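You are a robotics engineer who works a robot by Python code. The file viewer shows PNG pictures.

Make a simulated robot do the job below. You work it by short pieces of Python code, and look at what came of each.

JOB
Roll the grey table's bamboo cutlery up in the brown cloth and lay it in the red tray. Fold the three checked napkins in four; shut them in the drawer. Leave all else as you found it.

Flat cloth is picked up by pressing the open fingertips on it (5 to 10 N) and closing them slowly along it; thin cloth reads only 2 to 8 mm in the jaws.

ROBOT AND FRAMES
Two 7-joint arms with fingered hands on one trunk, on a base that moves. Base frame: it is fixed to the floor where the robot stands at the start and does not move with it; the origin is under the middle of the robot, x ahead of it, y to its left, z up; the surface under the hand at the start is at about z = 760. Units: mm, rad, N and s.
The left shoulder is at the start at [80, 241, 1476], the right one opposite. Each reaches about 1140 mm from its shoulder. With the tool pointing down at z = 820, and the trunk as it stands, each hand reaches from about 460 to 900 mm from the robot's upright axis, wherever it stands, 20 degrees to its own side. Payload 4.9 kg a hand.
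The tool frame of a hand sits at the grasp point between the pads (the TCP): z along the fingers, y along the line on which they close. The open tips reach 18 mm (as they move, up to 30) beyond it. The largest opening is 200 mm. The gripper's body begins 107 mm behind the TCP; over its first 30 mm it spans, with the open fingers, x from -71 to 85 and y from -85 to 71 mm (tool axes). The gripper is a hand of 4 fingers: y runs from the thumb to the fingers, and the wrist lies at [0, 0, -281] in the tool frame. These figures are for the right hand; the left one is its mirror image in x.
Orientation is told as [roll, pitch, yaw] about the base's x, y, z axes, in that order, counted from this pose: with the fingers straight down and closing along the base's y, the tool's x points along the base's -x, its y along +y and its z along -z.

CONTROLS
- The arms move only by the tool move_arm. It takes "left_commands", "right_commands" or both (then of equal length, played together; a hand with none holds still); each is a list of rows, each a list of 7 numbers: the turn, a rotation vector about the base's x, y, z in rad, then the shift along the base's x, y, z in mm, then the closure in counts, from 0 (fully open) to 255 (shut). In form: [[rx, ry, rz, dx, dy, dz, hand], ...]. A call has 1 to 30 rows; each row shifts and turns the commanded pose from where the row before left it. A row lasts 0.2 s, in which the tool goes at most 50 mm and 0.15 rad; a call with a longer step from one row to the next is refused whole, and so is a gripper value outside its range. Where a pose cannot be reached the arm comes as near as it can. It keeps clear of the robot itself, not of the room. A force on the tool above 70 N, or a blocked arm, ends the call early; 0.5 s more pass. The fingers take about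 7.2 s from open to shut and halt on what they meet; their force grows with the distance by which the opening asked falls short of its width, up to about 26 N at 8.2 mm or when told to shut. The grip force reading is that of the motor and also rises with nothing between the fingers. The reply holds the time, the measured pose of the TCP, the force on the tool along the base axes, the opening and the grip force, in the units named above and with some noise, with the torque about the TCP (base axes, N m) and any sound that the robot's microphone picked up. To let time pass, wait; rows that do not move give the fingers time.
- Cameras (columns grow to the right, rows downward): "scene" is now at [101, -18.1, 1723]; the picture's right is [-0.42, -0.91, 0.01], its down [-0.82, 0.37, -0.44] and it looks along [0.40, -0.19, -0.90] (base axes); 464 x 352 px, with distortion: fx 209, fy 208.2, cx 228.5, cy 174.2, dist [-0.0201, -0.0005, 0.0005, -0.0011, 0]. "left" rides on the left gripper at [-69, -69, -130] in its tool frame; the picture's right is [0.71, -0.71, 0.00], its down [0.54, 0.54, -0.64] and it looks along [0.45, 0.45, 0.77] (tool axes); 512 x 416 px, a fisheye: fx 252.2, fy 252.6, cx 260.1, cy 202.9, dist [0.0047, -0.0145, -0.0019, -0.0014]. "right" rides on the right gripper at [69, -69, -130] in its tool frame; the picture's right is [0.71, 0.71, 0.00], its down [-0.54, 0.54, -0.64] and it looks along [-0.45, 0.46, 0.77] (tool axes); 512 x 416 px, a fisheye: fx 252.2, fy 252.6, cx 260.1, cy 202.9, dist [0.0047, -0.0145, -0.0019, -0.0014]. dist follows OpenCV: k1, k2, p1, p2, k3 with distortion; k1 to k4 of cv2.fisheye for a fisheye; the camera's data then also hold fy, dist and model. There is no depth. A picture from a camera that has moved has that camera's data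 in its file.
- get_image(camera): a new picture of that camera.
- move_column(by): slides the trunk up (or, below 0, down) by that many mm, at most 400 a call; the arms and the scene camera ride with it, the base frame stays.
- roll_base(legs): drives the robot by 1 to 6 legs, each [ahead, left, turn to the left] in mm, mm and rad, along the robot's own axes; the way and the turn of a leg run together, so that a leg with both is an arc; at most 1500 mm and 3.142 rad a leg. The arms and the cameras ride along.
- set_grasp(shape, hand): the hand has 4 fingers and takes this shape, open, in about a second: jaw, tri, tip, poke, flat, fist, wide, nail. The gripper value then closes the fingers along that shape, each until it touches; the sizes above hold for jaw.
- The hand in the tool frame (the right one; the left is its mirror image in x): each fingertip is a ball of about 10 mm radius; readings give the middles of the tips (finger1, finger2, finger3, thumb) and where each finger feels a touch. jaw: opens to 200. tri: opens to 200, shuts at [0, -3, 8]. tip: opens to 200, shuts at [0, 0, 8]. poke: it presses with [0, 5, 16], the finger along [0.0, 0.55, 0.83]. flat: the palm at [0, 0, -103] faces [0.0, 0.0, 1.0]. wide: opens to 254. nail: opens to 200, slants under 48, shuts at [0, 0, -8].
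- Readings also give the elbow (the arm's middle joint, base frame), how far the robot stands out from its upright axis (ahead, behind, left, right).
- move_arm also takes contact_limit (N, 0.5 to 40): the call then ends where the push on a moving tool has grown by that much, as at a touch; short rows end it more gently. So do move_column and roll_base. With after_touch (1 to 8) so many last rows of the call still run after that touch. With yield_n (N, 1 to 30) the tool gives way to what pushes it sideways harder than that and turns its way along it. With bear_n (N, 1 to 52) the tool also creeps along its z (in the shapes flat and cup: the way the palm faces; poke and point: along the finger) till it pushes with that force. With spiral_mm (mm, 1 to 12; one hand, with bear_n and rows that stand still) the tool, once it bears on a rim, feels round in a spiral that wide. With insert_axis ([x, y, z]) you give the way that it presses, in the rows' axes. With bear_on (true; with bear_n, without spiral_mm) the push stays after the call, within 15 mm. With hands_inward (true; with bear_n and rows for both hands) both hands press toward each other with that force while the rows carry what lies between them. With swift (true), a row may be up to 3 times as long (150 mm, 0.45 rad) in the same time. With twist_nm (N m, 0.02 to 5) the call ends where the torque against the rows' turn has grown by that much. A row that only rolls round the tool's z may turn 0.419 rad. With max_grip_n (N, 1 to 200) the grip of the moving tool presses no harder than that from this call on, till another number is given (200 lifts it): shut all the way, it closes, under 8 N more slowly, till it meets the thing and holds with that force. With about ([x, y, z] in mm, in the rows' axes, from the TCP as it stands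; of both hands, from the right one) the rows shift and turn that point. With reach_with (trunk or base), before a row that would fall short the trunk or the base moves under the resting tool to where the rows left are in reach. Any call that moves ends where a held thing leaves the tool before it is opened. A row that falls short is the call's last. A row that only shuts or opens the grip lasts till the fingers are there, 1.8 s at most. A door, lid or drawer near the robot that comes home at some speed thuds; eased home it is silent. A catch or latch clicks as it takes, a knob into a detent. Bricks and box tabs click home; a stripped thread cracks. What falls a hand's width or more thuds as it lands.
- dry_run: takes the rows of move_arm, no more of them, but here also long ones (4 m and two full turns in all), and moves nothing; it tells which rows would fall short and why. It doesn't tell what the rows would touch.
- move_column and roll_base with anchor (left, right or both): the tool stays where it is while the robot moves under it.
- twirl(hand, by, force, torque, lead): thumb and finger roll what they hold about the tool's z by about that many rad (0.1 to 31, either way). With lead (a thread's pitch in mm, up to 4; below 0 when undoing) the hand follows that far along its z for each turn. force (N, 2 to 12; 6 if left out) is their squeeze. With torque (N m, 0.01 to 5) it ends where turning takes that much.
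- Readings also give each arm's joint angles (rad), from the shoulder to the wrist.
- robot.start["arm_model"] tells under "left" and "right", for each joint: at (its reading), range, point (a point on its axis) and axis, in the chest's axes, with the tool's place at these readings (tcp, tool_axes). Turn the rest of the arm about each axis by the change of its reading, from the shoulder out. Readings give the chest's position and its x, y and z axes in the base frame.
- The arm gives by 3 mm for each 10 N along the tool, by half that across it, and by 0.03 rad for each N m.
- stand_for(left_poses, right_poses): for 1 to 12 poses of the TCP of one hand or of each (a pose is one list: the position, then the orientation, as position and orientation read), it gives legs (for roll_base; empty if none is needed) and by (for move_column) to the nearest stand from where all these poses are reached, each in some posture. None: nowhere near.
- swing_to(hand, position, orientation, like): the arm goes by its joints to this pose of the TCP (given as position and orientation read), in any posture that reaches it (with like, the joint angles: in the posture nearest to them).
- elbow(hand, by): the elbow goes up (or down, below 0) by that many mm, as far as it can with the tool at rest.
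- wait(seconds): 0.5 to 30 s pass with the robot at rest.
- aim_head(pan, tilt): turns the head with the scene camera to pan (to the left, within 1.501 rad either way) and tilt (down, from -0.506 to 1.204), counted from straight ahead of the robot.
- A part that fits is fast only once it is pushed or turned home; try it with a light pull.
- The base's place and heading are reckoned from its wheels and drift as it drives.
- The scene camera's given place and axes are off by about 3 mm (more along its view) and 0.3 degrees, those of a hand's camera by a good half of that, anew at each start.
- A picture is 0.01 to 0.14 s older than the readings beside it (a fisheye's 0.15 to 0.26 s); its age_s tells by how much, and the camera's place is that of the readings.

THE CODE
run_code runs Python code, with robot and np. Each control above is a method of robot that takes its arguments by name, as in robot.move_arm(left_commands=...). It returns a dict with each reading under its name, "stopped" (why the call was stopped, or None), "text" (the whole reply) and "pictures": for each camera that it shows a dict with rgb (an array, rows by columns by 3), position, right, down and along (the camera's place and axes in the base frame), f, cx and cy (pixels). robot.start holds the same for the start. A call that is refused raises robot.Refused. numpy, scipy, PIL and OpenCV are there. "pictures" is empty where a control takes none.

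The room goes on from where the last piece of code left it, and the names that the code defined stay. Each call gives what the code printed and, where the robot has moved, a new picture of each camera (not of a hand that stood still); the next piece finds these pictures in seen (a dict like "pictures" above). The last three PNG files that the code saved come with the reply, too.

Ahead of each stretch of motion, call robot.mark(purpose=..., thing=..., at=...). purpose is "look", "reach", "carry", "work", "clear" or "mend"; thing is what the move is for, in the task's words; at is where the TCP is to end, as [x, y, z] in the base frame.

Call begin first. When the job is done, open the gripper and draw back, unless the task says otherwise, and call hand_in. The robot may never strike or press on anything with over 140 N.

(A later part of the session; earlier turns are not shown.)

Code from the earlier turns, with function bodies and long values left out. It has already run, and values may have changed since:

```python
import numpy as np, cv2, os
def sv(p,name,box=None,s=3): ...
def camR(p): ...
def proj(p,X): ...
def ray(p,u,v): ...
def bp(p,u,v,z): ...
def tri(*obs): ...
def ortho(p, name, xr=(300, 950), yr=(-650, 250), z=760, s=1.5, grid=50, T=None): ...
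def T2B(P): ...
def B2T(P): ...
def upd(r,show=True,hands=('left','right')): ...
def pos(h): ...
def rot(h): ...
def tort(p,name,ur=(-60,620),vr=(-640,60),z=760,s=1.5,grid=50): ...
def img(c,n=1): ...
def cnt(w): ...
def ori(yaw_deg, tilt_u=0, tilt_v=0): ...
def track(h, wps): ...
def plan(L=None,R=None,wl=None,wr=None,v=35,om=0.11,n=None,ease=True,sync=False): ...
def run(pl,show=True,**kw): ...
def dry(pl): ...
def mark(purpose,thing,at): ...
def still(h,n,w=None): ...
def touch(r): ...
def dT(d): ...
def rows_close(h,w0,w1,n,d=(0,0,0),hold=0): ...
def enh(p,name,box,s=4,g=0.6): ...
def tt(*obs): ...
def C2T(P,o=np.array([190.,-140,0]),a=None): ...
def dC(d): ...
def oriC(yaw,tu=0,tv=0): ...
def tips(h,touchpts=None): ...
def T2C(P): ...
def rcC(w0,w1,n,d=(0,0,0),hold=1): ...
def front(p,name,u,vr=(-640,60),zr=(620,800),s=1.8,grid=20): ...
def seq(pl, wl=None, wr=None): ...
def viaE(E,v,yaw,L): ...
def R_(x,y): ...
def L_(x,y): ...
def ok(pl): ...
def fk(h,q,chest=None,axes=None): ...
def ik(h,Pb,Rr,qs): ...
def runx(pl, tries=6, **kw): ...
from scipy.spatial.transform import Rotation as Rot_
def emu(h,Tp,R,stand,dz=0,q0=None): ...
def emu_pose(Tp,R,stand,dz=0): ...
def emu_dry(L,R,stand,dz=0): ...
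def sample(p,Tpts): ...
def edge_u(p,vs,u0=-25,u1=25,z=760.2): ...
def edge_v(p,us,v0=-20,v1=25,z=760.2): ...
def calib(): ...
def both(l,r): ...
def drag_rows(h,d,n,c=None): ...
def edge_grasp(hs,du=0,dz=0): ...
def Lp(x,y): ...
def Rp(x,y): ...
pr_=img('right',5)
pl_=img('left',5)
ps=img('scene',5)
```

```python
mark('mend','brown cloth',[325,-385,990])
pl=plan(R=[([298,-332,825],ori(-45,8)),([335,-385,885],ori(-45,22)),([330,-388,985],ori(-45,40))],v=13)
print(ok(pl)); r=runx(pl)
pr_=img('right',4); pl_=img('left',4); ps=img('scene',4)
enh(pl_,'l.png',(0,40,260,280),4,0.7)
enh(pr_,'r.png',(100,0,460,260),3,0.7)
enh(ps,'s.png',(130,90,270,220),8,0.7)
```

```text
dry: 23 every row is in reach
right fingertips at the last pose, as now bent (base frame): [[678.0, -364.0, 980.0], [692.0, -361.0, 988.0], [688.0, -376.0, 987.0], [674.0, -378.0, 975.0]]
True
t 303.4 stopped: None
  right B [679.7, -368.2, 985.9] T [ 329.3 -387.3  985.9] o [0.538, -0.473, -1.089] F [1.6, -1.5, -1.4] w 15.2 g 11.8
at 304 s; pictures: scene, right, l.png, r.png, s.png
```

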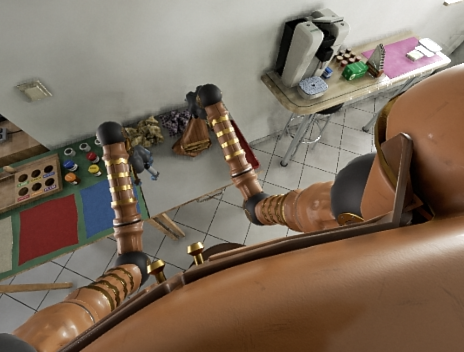

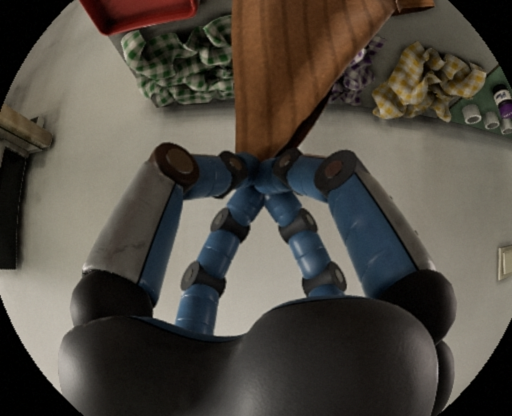

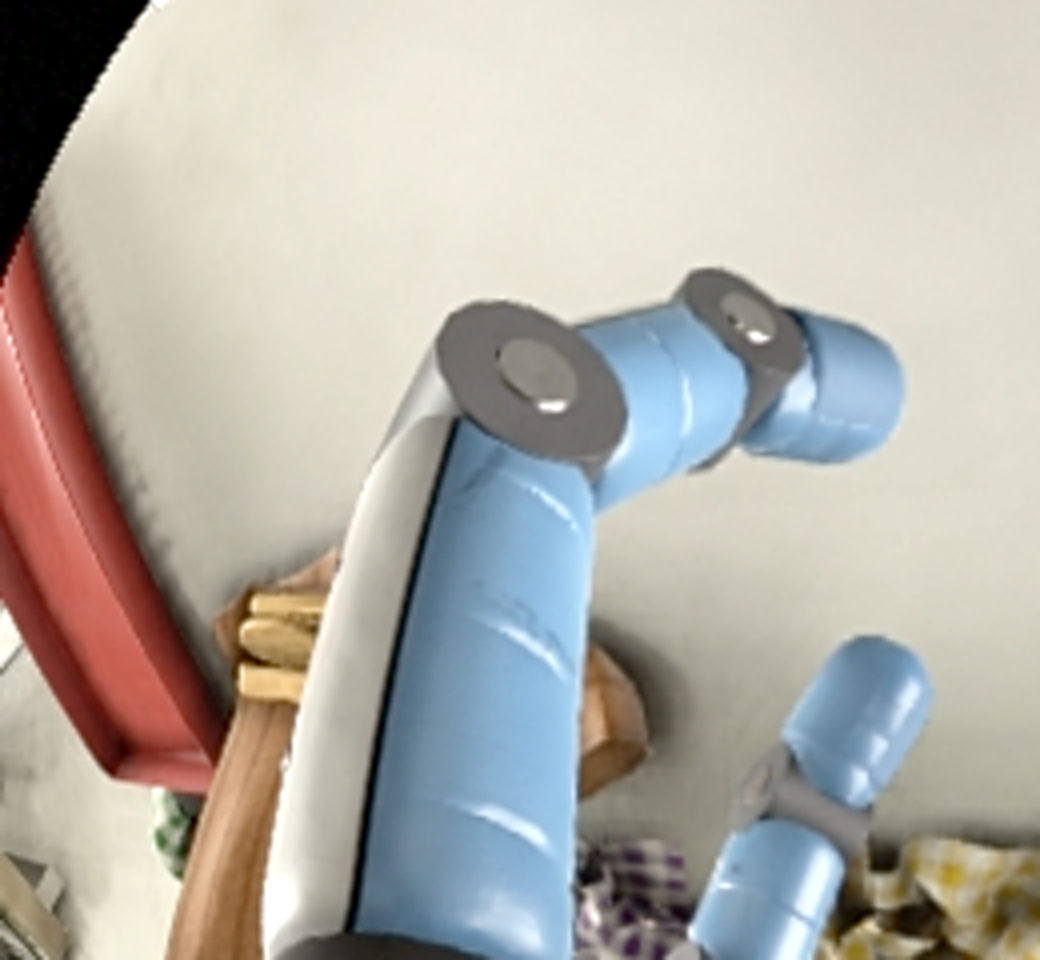

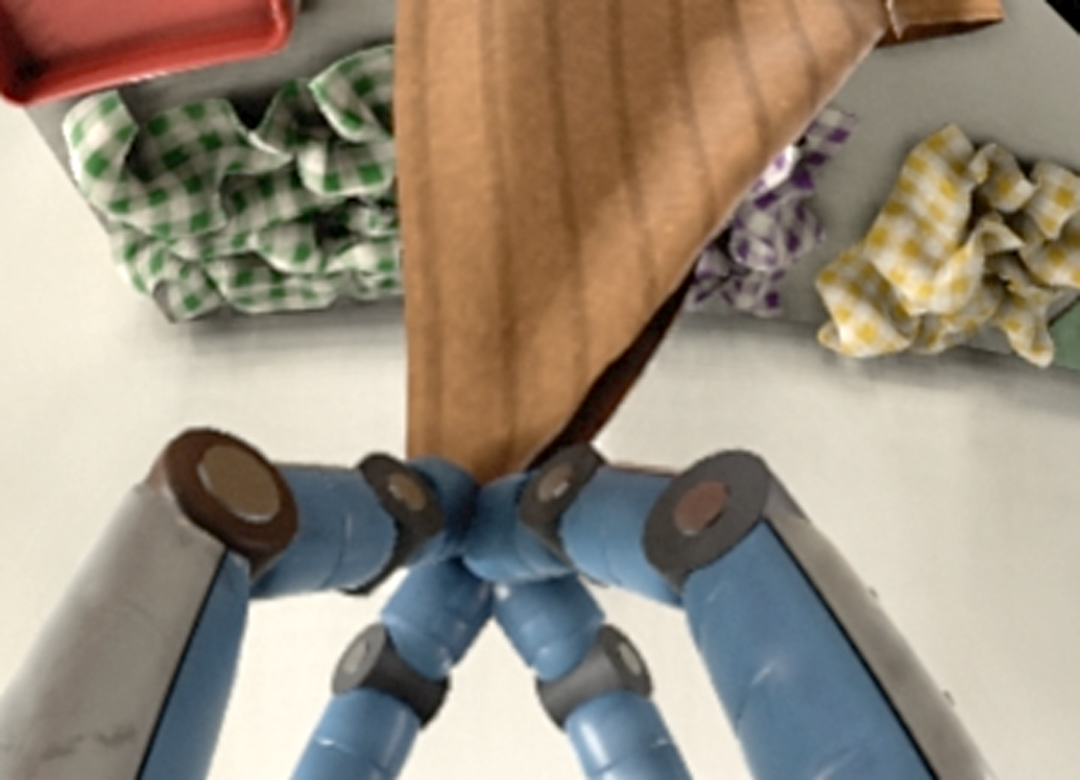

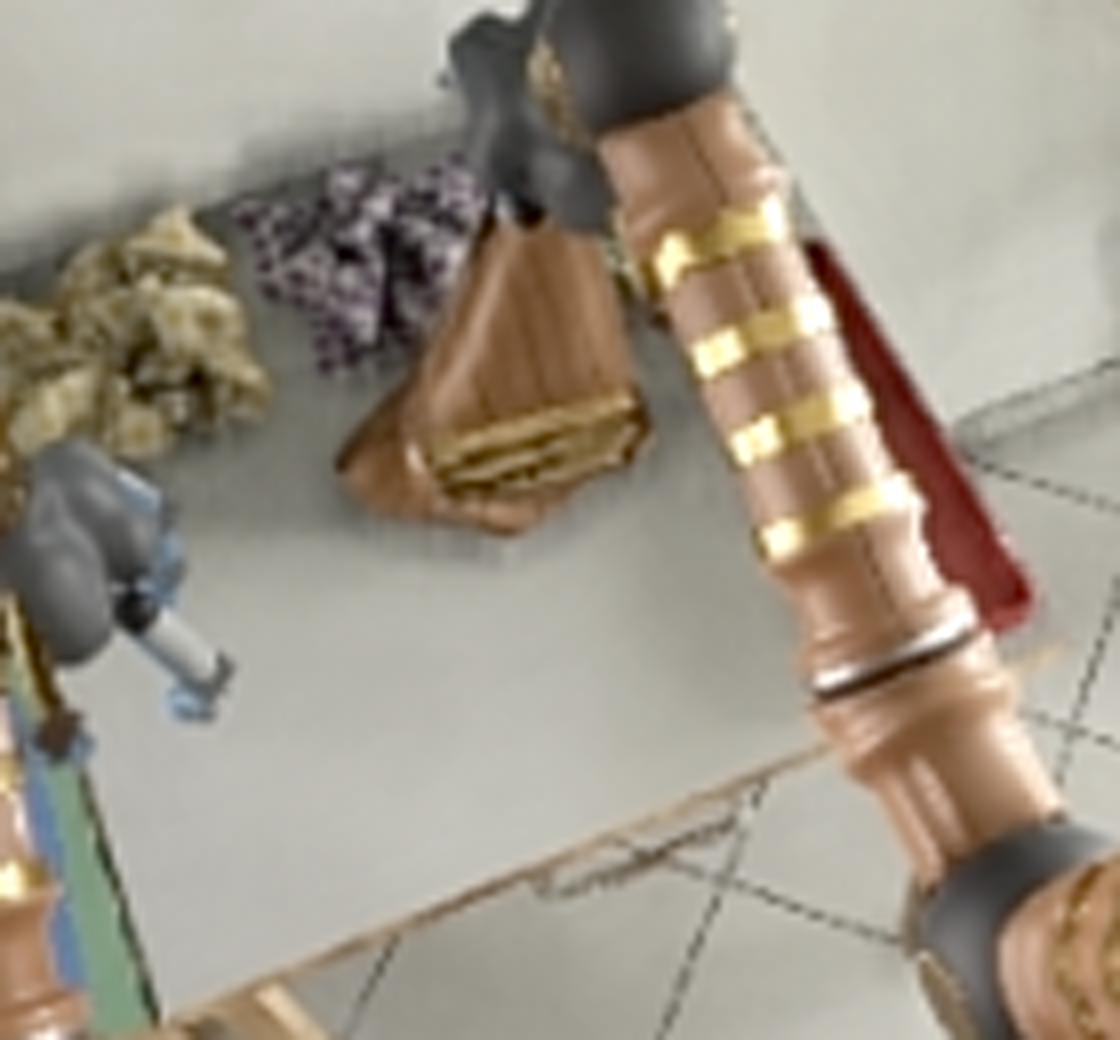

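```python
mark('mend','brown cloth',[350,-360,1085])
pl=plan(R=[([345,-378,1040],ori(-45,48)),([352,-360,1088],ori(-45,55))],v=9)
print(ok(pl)); r=runx(pl)
pr_=img('right',4); pl_=img('left',4); ps=img('scene',4)
enh(pl_,'l.png',(0,100,260,380),4,0.7)
enh(ps,'s.png',(130,70,270,200),8,0.7)
```

```text
dry: 15 every row is in reach
right fingertips at the last pose, as now bent (base frame): [[707.0, -341.0, 1082.0], [718.0, -337.0, 1092.0], [714.0, -353.0, 1091.0], [704.0, -355.0, 1076.0]]
True
t 306.9 stopped: None
  right B [706.9, -345.5, 1088.1] T [ 352.2 -360.3 1088.1] o [0.784, -0.62, -1.223] F [-1.1, -2.0, -1.2] w 15.2 g 11.8
at 309 s; pictures: scene, right, l.png, s.png
```

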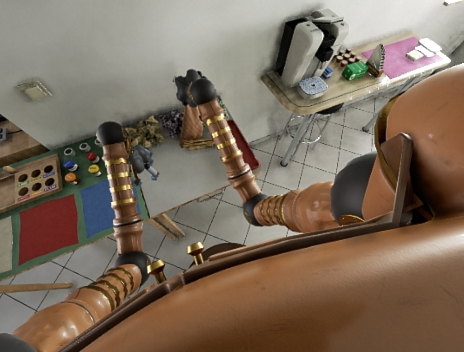

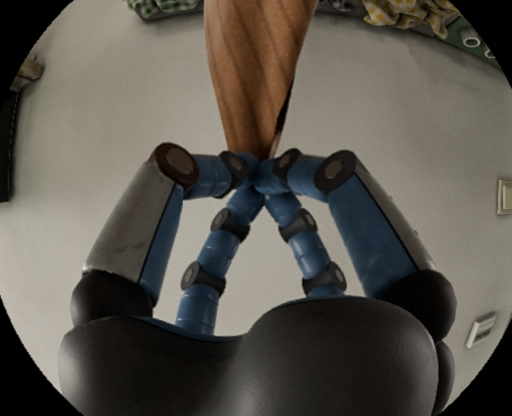

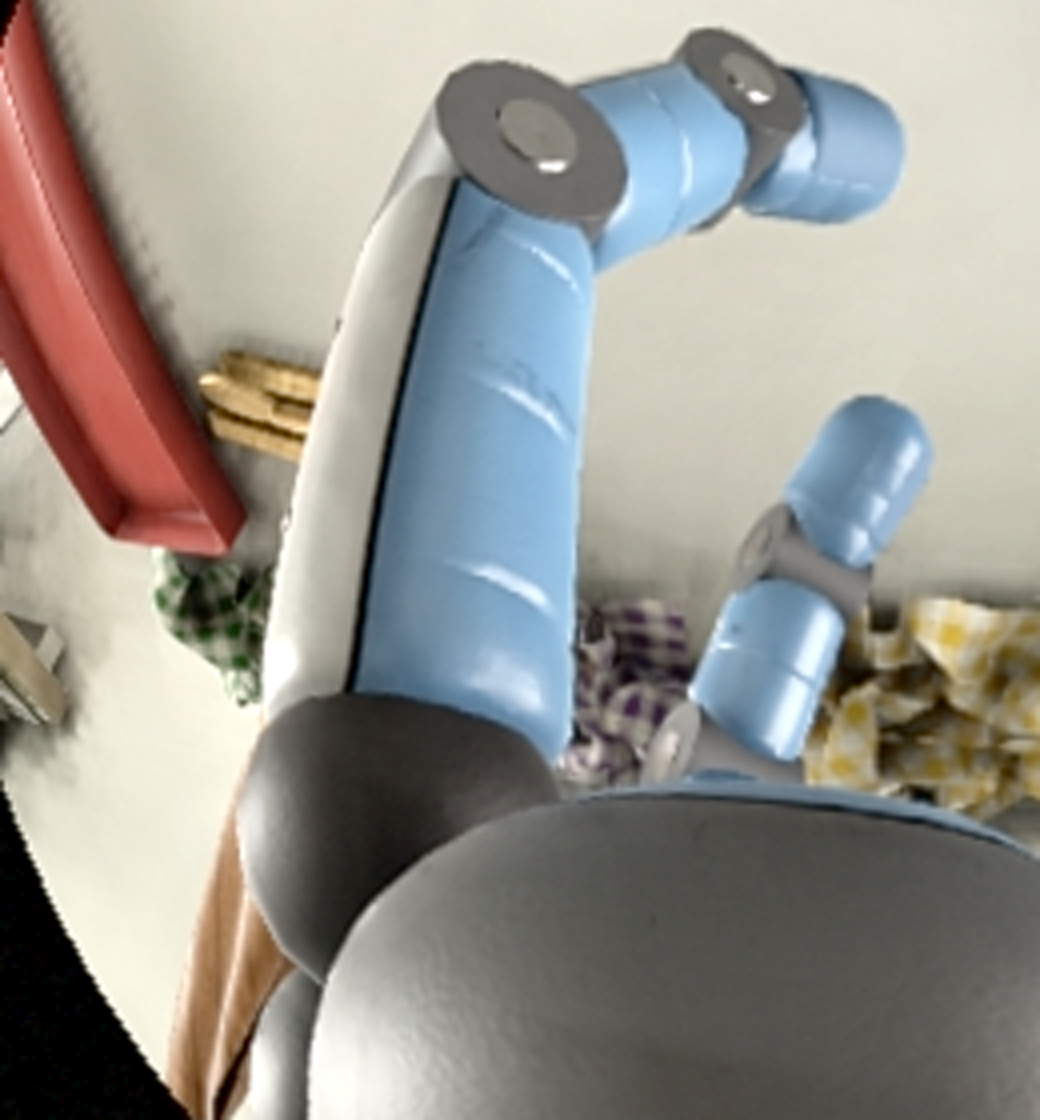

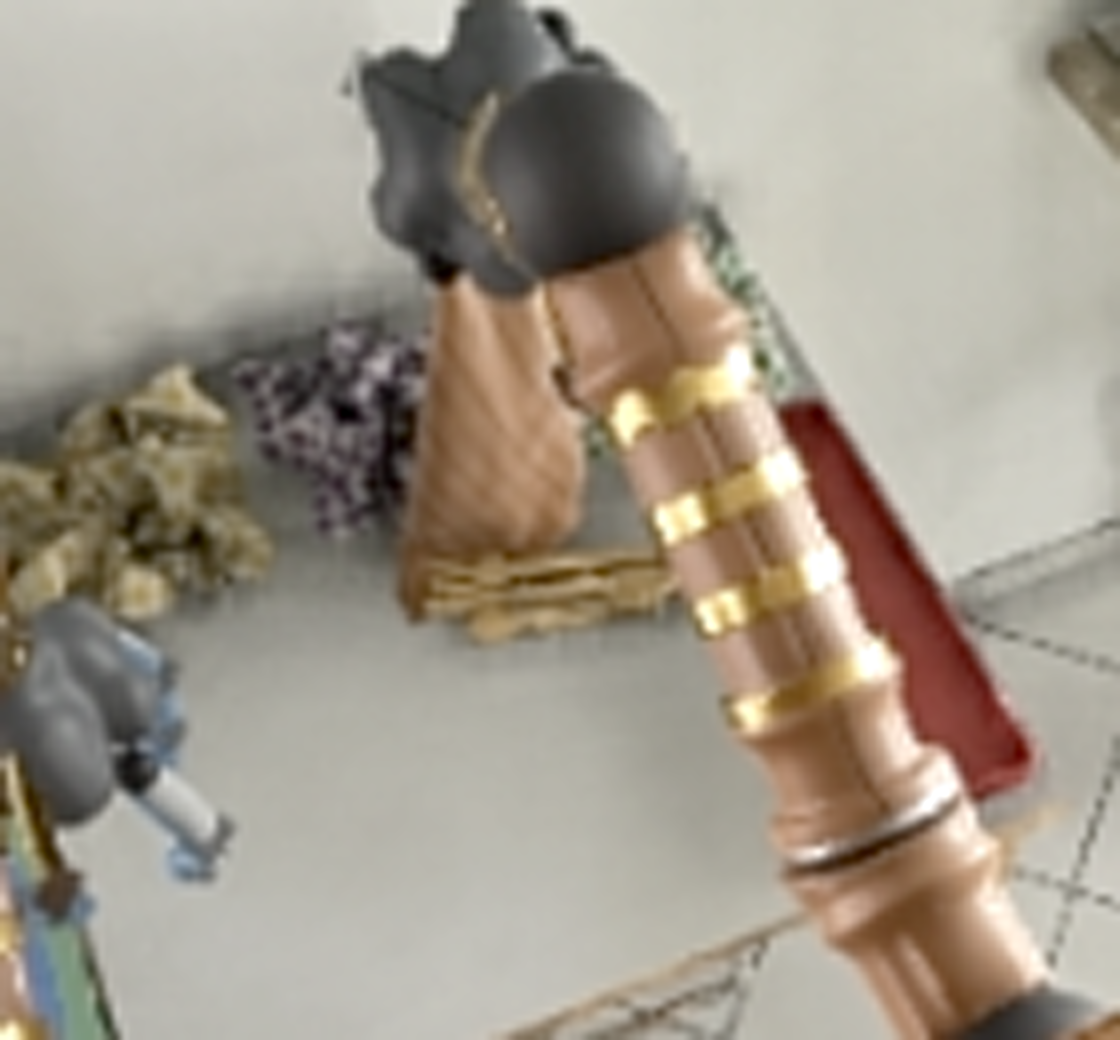

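```python
mark('mend','brown cloth',[225,-225,1160])
r=runx(plan(R=[([350,-325,1135],ori(-45,58)),([342,-295,1172],ori(-45,60))],v=9))
pl=plan(R=[([290,-258,1175],ori(-45,60)),([220,-225,1160],ori(-45,60))],L=[([90,-50,900],ori(-135,25)),([40,-70,885],ori(-135,50))],v=11,sync=True)
print(ok(pl)); r=runx(pl)
pr_=img('right',4); pl_=img('left',4); ps=img('scene',4)
enh(pl_,'l.png',(40,80,400,380),3,0.7)
enh(ps,'s.png',(120,70,270,210),7,0.7)
```

```text
t 312.2 stopped: None
  right B [708.0, -279.6, 1172.6] T [ 341.9 -295.1 1172.6] o [0.888, -0.66, -1.281] F [-1.0, -0.4, -2.8] w 15.2 g 12.1
dry: 15 every row is in reach
left fingertips at the last pose, as now bent (base frame): [[432.0, -33.0, 858.0], [469.0, -40.0, 903.0], [479.0, 19.0, 903.0], [442.0, 26.0, 858.0]]
right fingertips at the last pose, as now bent (base frame): [[600.0, -186.0, 1152.0], [610.0, -181.0, 1164.0], [607.0, -197.0, 1164.0], [599.0, -199.0, 1148.0]]
True
t 316.3 stopped: None
  left B [449.7, -6.0, 886.0] T [ 40.4 -70.1 886. ] o [0.695, 0.576, -2.318] F [0.9, 0.2, -2.3] w 64.0 g 0.2
  right B [600.6, -189.5, 1160.2] T [ 220.6 -224.9 1160.2] o [0.888, -0.658, -1.281] F [1.6, -2.8, -2.6] w 15.2 g 12.1
at 318 s; pictures: scene, right, left, l.png, s.png
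```

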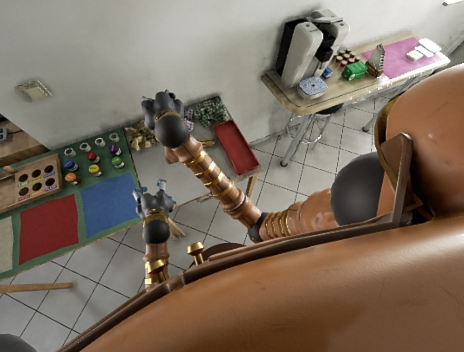

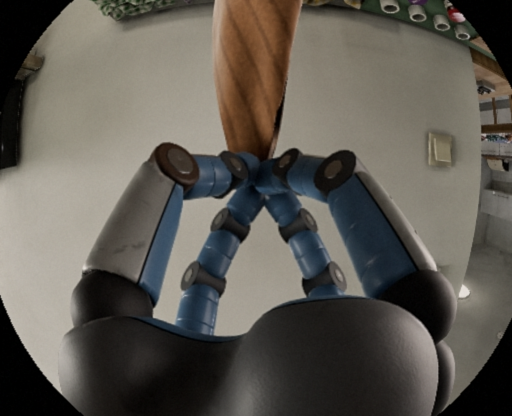

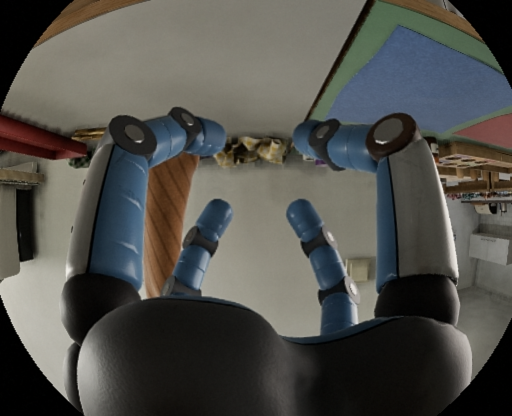

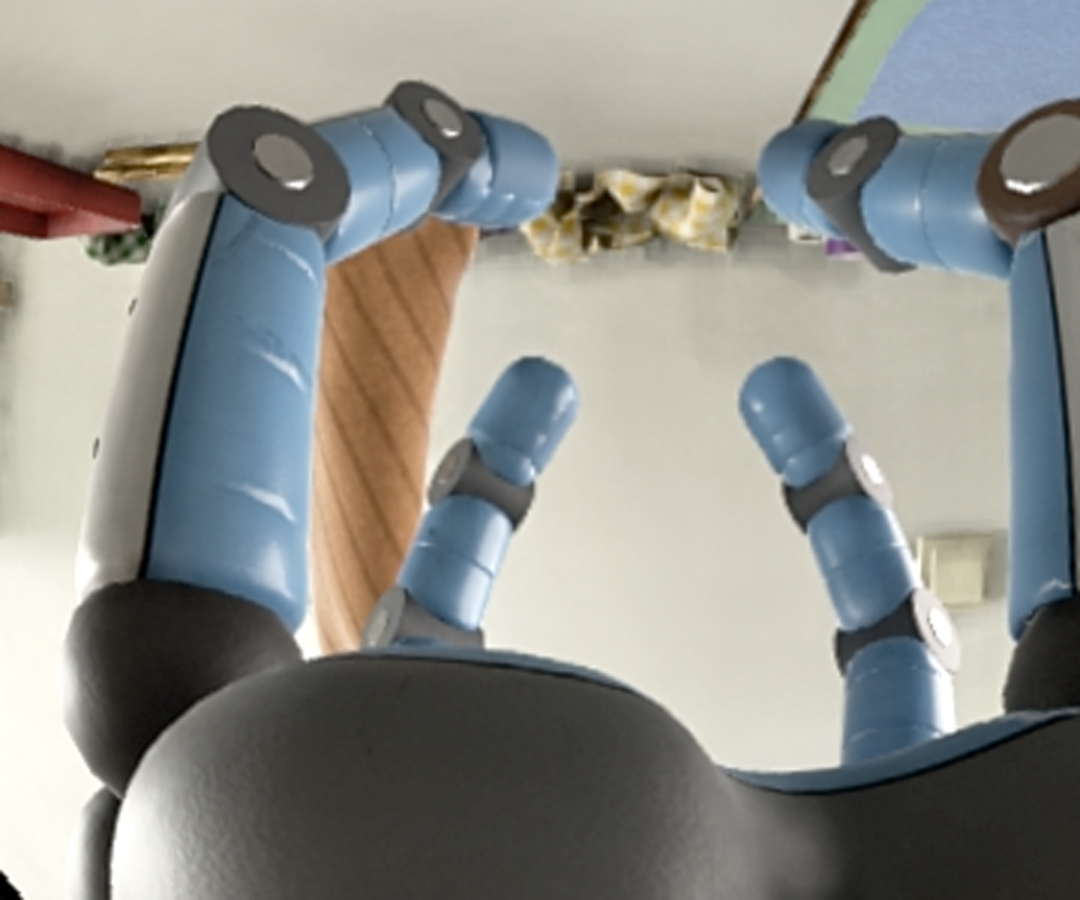

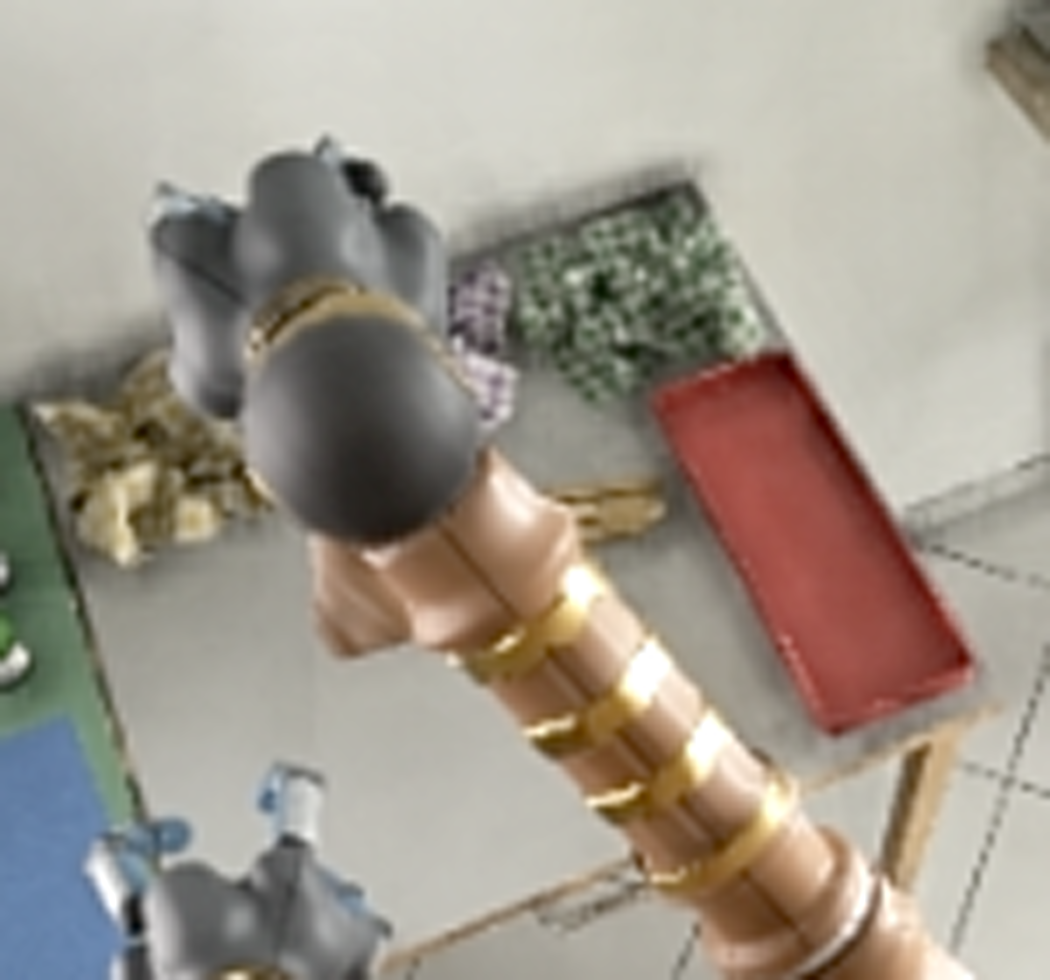

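```python
def oriA(yaw,tilt,az): return Rot_.from_euler('z',np.radians(az))*ori(yaw,tilt)
mark('reach','brown cloth corner',[90,-70,905])
pl=plan(R=[([200,-230,1160],oriA(-45,60,35)),([190,-235,1160],oriA(-45,60,70))],L=[([55,-65,895],oriA(-135,55,-25)),([75,-70,905],oriA(-135,58,-52))],v=11,om=0.08,sync=True)
print(ok(pl)); r=runx(pl)
r=robot.wait(seconds=0.6); upd(r)
pr_=img('right',3); pl_=img('left',3); ps=img('scene',3)
enh(pl_,'l.png',(130,80,390,340),4,0.7)
enh(ps,'s.png',(120,70,270,210),7,0.7)
```

```text
dry: 18 every row is in reach
left fingertips at the last pose, as now bent (base frame): [[453.0, -18.0, 875.0], [468.0, -46.0, 926.0], [521.0, -18.0, 926.0], [506.0, 10.0, 875.0]]
right fingertips at the last pose, as now bent (base frame): [[565.0, -193.0, 1152.0], [564.0, -182.0, 1164.0], [578.0, -190.0, 1164.0], [577.0, -199.0, 1148.0]]
True
t 321.6 stopped: None
  left B [483.6, -12.1, 904.9] T [ 74.8 -70.3 904.9] o [0.852, 0.642, -3.138] F [3.9, -0.1, -4.1] w 64.0 g 0.0
  right B [568.2, -194.1, 1159.9] T [ 189.5 -235.  1159.9] o [0.887, -0.655, -0.058] F [-0.6, -1.4, -2.2] w 15.2 g 12.0
t 322.6 stopped: None
  left B [484.4, -12.0, 905.2] T [ 75.6 -70.  905.2] o [0.852, 0.642, -3.136] F [3.8, -0.4, -4.6] w 64.0 g 0.0
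  right B [568.3, -193.8, 1159.7] T [ 189.5 -234.7 1159.7] o [0.887, -0.653, -0.059] F [-0.7, -1.6, -2.2] w 15.2 g 12.2
at 323 s; pictures: scene, right, left, l.png, s.png
```

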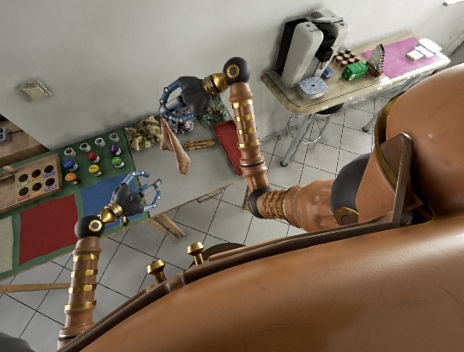

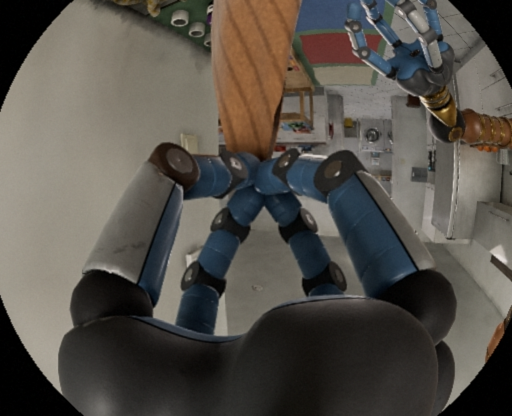

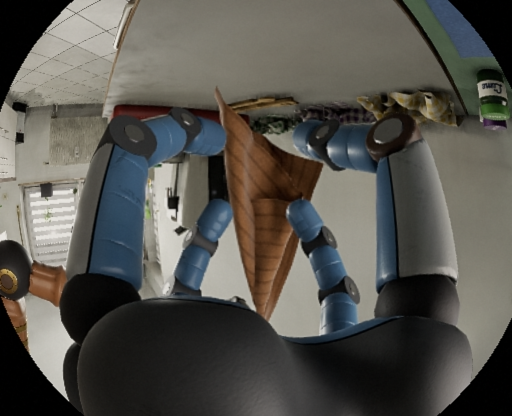

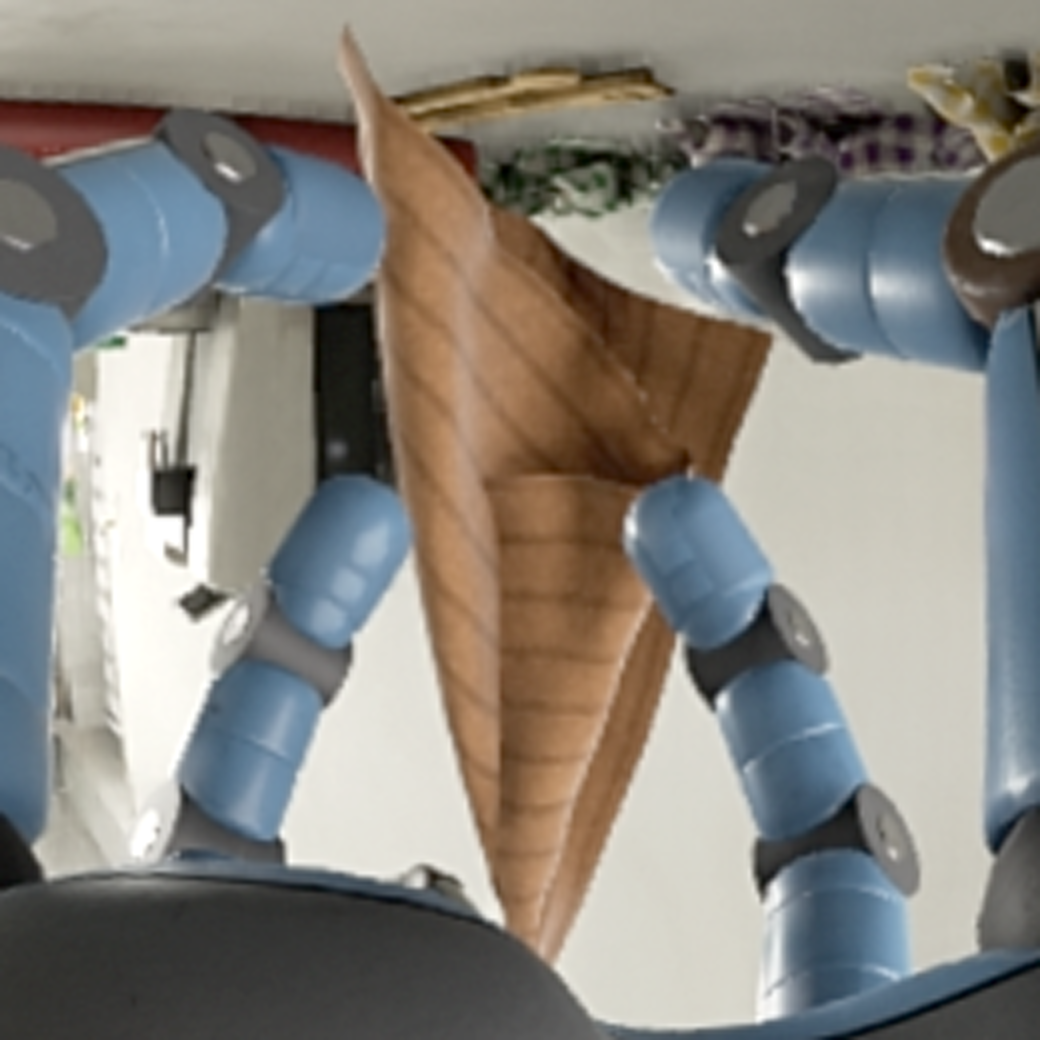

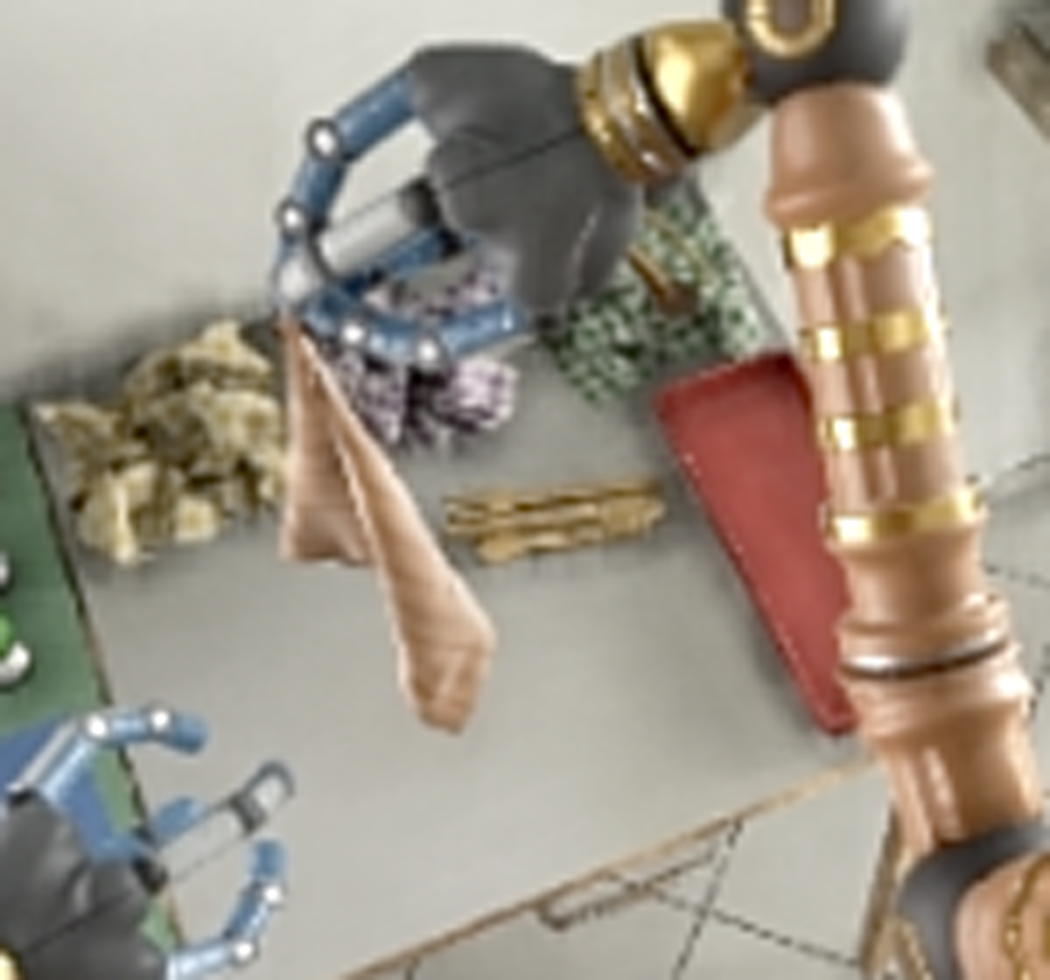

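```python
P0=np.array(pos('right'))+rot('right').apply([0,0,8])
def on_sphere(p,u,v,C,d):
    o=np.array(p['position']); a=np.array(ray(p,u,v)); a=a/np.linalg.norm(a)
    b=np.dot(C-o,a); disc=b*b-(np.dot(C-o,C-o)-d*d)
    return [np.round(B2T(o+a*(b+s*np.sqrt(max(disc,0))))) for s in (-1,1)]
def Lp(x,y): return (130+x/4,80+y/4)
def Sp(x,y): return (120+x/7,70+y/7)
print(np.round(B2T(P0)))
for nm,a,d in [('low',(347,25),378),('FR',(772,335),290),('NL',(487,480),238),('fold',(690,470),247)]:
    print(nm,on_sphere(pl_,*Lp(*a),P0,d))
print('low',tt((pl_,*Lp(347,25)),(ps,*Sp(452,730))))
for a in [(772,335),(690,470)]:
    print(a,tt((pl_,*Lp(*a)),(ps,*Sp(283,555))),tt((pl_,*Lp(*a)),(ps,*Sp(365,565))))
ps=img('scene',8)
enh(ps,'s.png',(150,105,205,180),14,0.7)
```

```text
[ 187. -241. 1164.]
low [array([  74., -126.,  822.]), array([ 109., -193.,  797.])]
FR [array([ 249., -154.,  885.]), array([ 249., -154.,  885.])]
NL [array([ 160., -195.,  932.]), array([ 257., -328.,  953.])]
fold [array([ 224., -169.,  931.]), array([ 296., -234.,  942.])]
low (array([ 124.8, -214.6,  790.4]), array([4.2, 4.2]))
(772, 335) (array([ 249.1, -153.8,  885.3]), array([0.4, 0.4])) (array([ 248.4, -182.8,  874.6]), array([25.2, 25.2]))
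(690, 470) (array([ 215. , -158. ,  929.7]), array([1.7, 1.7])) (array([ 213.2, -185.9,  921.5]), array([22.4, 22.4]))
at 323 s; pictures: s.png
```

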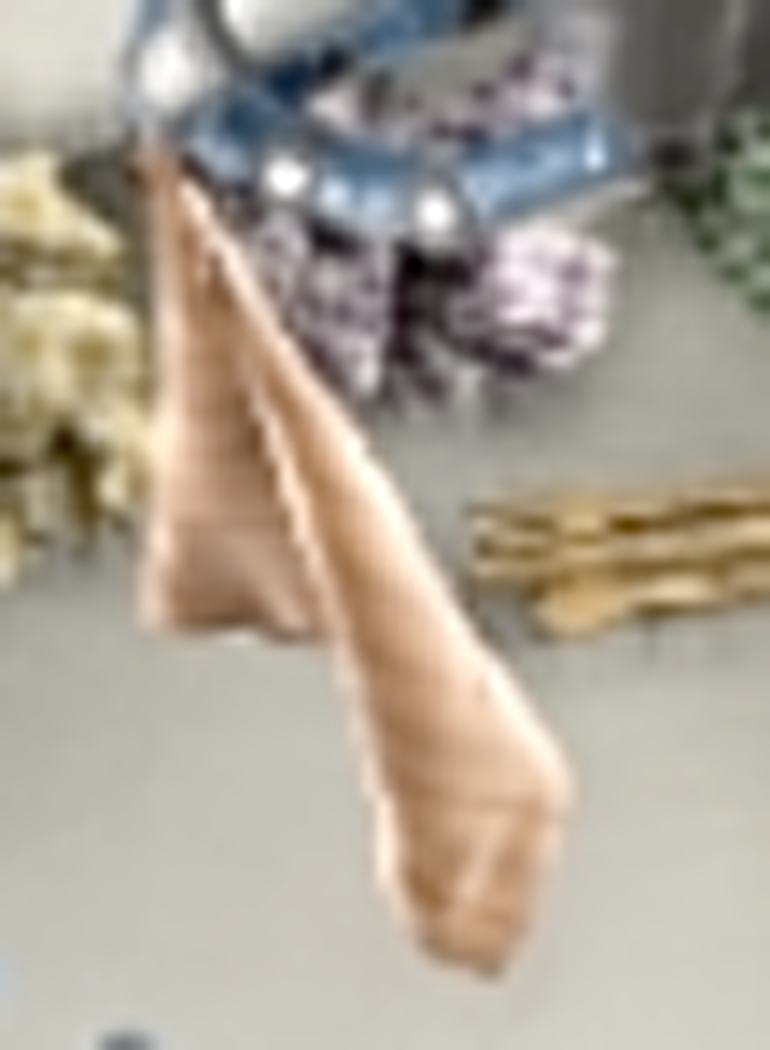

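```python
tort(ps,'o.png',(150,400),(-500,-150),768,3,50)
Lw=[([120,-60,900],oriA(-135,60,-65)),([150,-130,893],oriA(-135,62,-80)),
    ([60,-80,990],oriA(-135,52,-70)),([0,-25,1020],oriA(-135,45,-60)),([-5,-110,930],oriA(-135,30,-40)),([-12,-200,840],oriA(-135,15,-15)),([-14,-250,790],ori(-135,5))]
Rw=[([135,-235,1160],oriA(-45,60,85)),([135,-235,1160],oriA(-45,60,85)),
    ([230,-130,1100],oriA(-45,55,55)),([262,-25,1020],oriA(-45,40,30)),([262,-110,930],oriA(-45,28,20)),([258,-200,840],oriA(-45,12,8)),([256,-250,790],ori(-45,0))]
print(emu_dry(Lw,Rw,(-475.6,-200,0.004)))
```

```text
left hand would fall short: row 7 (row 7: the arm would meet the other arm; short by 41.0 mm and 0.192 rad; another posture of the arm reaches the last pose; with reach_with the robot looks for a place from which the rows are in reach)
left fingertips at the last pose, as now bent (base frame): [[331.0, -198.0, 779.0], [389.0, -208.0, 784.0], [399.0, -150.0, 784.0], [341.0, -140.0, 779.0]]
right fingertips at the last pose, as now bent (base frame): [[626.0, -217.0, 787.0], [641.0, -212.0, 785.0], [639.0, -228.0, 785.0], [620.0, -229.0, 784.0]]
at 323 s; pictures: scene, o.png
```

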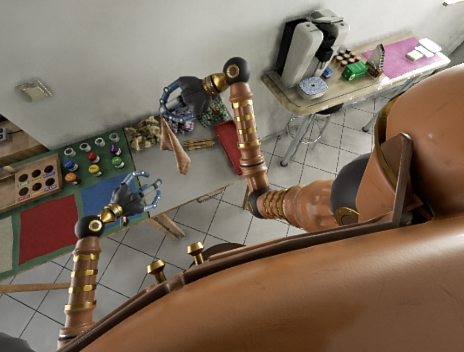

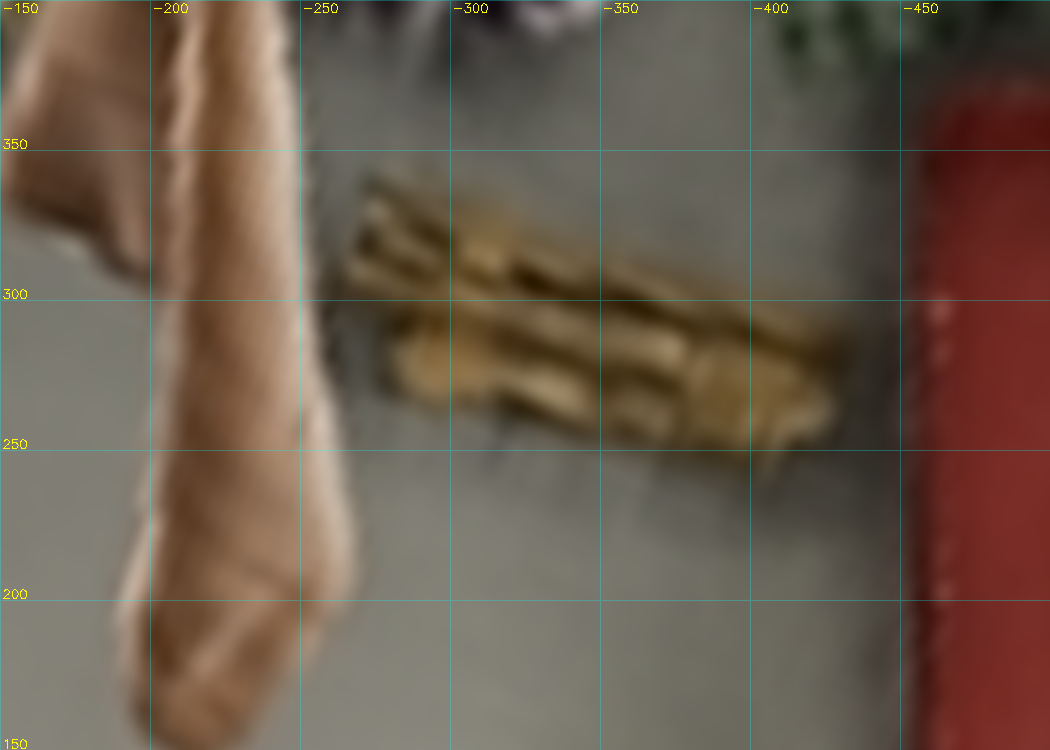

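```python
mark('reach','brown cloth corner',[165,-150,893])
pl=plan(R=[([135,-235,1160],oriA(-45,60,85))],L=[([115,-50,910],oriA(-135,60,-72)),([163,-62,912],oriA(-135,64,-92))],wl=46,v=10,om=0.06,sync=True)
print(ok(pl)); r=runx(pl)
r=robot.wait(seconds=0.6); upd(r)
pl_=img('left',3); ps=img('scene',5)
enh(pl_,'l.png',(130,60,390,320),4,0.7)
enh(ps,'s.png',(130,100,210,190),11,0.7)
```

```text
Traceback (most recent call last):
  File "code104", line 2, in <module>
    pl=plan(R=[([135,-235,1160],oriA(-45,60,85))],L=[([115,-50,910],oriA(-135,60,-72)),([163,-62,912],oriA(-135,64,-92))],wl=46,v=10,om=0.06,sync=True)
  File "code5", line 32, in plan
    P=PchipInterpolator(s,Ps)(t); Q=Slerp(s,Rot.concatenate(Rs))(np.clip(t,0,1))
      ~~~~~~~~~~~~~~~~~^^^^^^
ValueError: The length of `y` along `axis`=0 doesn't match the length of `x`
at 323 s; pictures: none, as the robot has not moved
```

```python
pl=plan(R=[([158,-235,1160],oriA(-45,60,79)),([135,-235,1160],oriA(-45,60,85))],L=[([115,-50,910],oriA(-135,60,-72)),([163,-62,912],oriA(-135,64,-92))],wl=46,v=10,om=0.06,sync=True)
print(ok(pl)); r=runx(pl)
r=robot.wait(seconds=0.6); upd(r)
pl_=img('left',3); ps=img('scene',5)
enh(pl_,'l.png',(130,60,390,320),4,0.7)
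enh(ps,'s.png',(130,100,210,190),11,0.7)
```

```text
dry: 14 every row is in reach
left fingertips at the last pose, as now bent (base frame): [[543.0, -7.0, 881.0], [538.0, -33.0, 935.0], [596.0, -45.0, 935.0], [601.0, -19.0, 881.0]]
right fingertips at the last pose, as now bent (base frame): [[512.0, -185.0, 1153.0], [507.0, -174.0, 1165.0], [522.0, -178.0, 1165.0], [524.0, -187.0, 1148.0]]
True
t 331.2 stopped: None
  left B [571.2, -18.9, 912.0] T [162.3 -61.9 912. ] o [0.96, 0.686, 2.52] F [4.8, 2.4, -2.4] w 46.5 g 0.1
  right B [515.1, -184.7, 1159.9] T [ 135.6 -234.9 1159.9] o [0.888, -0.66, 0.201] F [-0.7, -1.6, -0.6] w 15.2 g 11.8
t 332.0 stopped: None
  left B [571.1, -19.1, 911.2] T [162.2 -62.1 911.2] o [0.96, 0.686, 2.52] F [4.9, 2.2, -2.7] w 46.5 g 0.1
  right B [515.0, -184.8, 1159.9] T [ 135.5 -235.  1159.9] o [0.888, -0.66, 0.201] F [-0.8, -1.5, -0.5] w 15.2 g 12.3
at 332 s; pictures: scene, right, left, l.png, s.png
```

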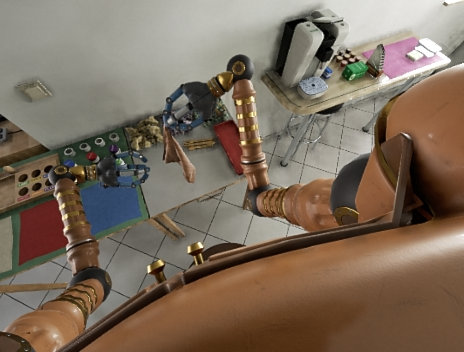

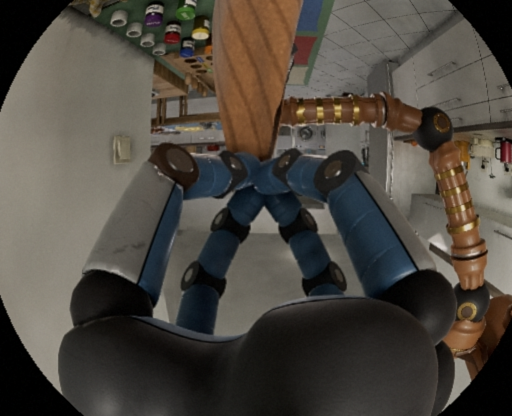

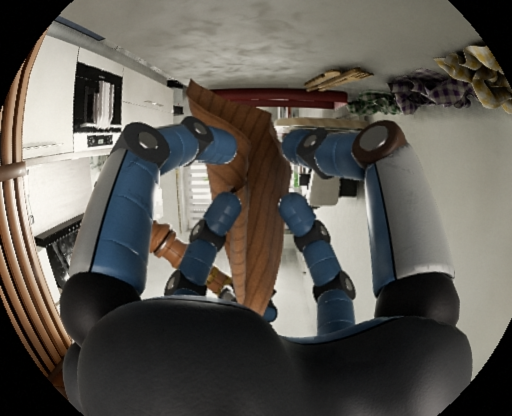

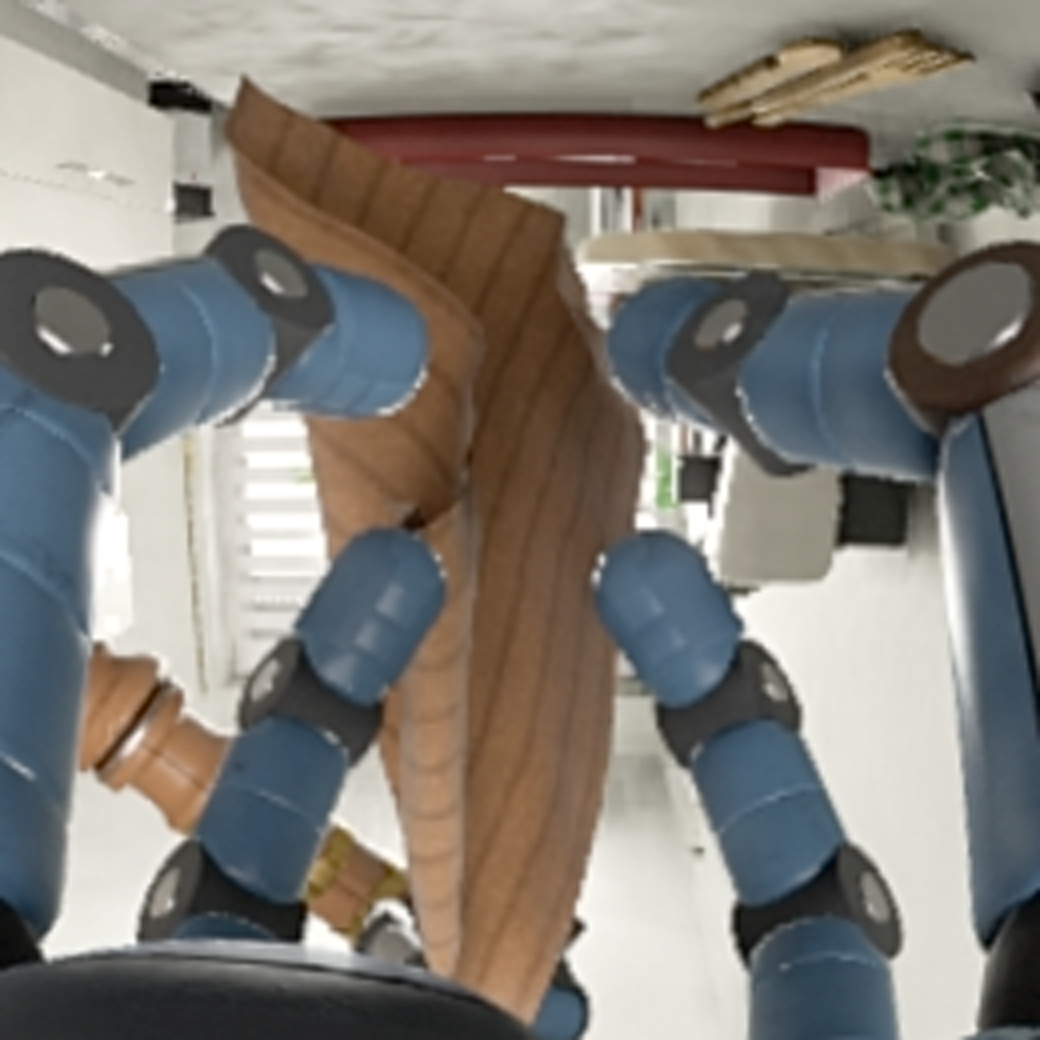

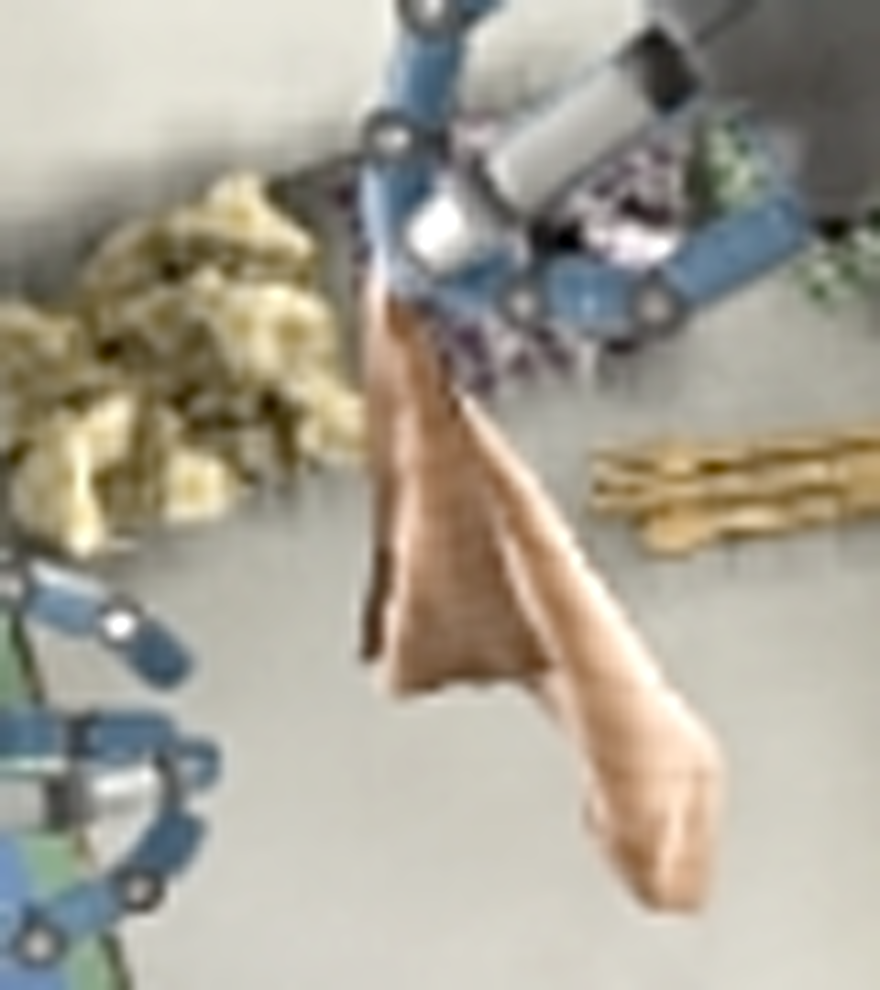

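```python
def Lp(x,y): return (130+x/4,60+y/4)
def Sp(x,y): return (130+x/11,100+y/11)
P0=np.array(pos('right'))+rot('right').apply([0,0,8])
print(tt((pl_,*Lp(644,422)),(ps,*Sp(368,660))), on_sphere(pl_,*Lp(644,422),P0,290))
print(tt((pl_,*Lp(468,480)),(ps,*Sp(395,693))), on_sphere(pl_,*Lp(468,480),P0,247))
print(on_sphere(pl_,*Lp(564,213),P0,330),on_sphere(pl_,*Lp(244,77),P0,378))
print(tips('left'))
```

```text
(array([ 185.1, -149.8,  899.7]), array([6., 6.])) [array([ 188., -131.,  901.]), array([ 212., -386.,  924.])]
(array([ 146.1, -157.7,  919. ]), array([0.1, 0.1])) [array([ 144., -187.,  923.]), array([ 129., -365.,  950.])]
[array([ 170., -134.,  854.]), array([ 172., -274.,  838.])] [array([124., -42., 843.]), array([  66., -228.,  793.])]
[[139.05819311 -57.95110246 886.47351647]
 [139.05720615 -78.90948858 928.09858164]
 [185.42946819 -80.07959918 928.21755174]
 [185.90189208 -59.88449153 886.30067634]]
at 332 s; pictures: none, as the robot has not moved
```

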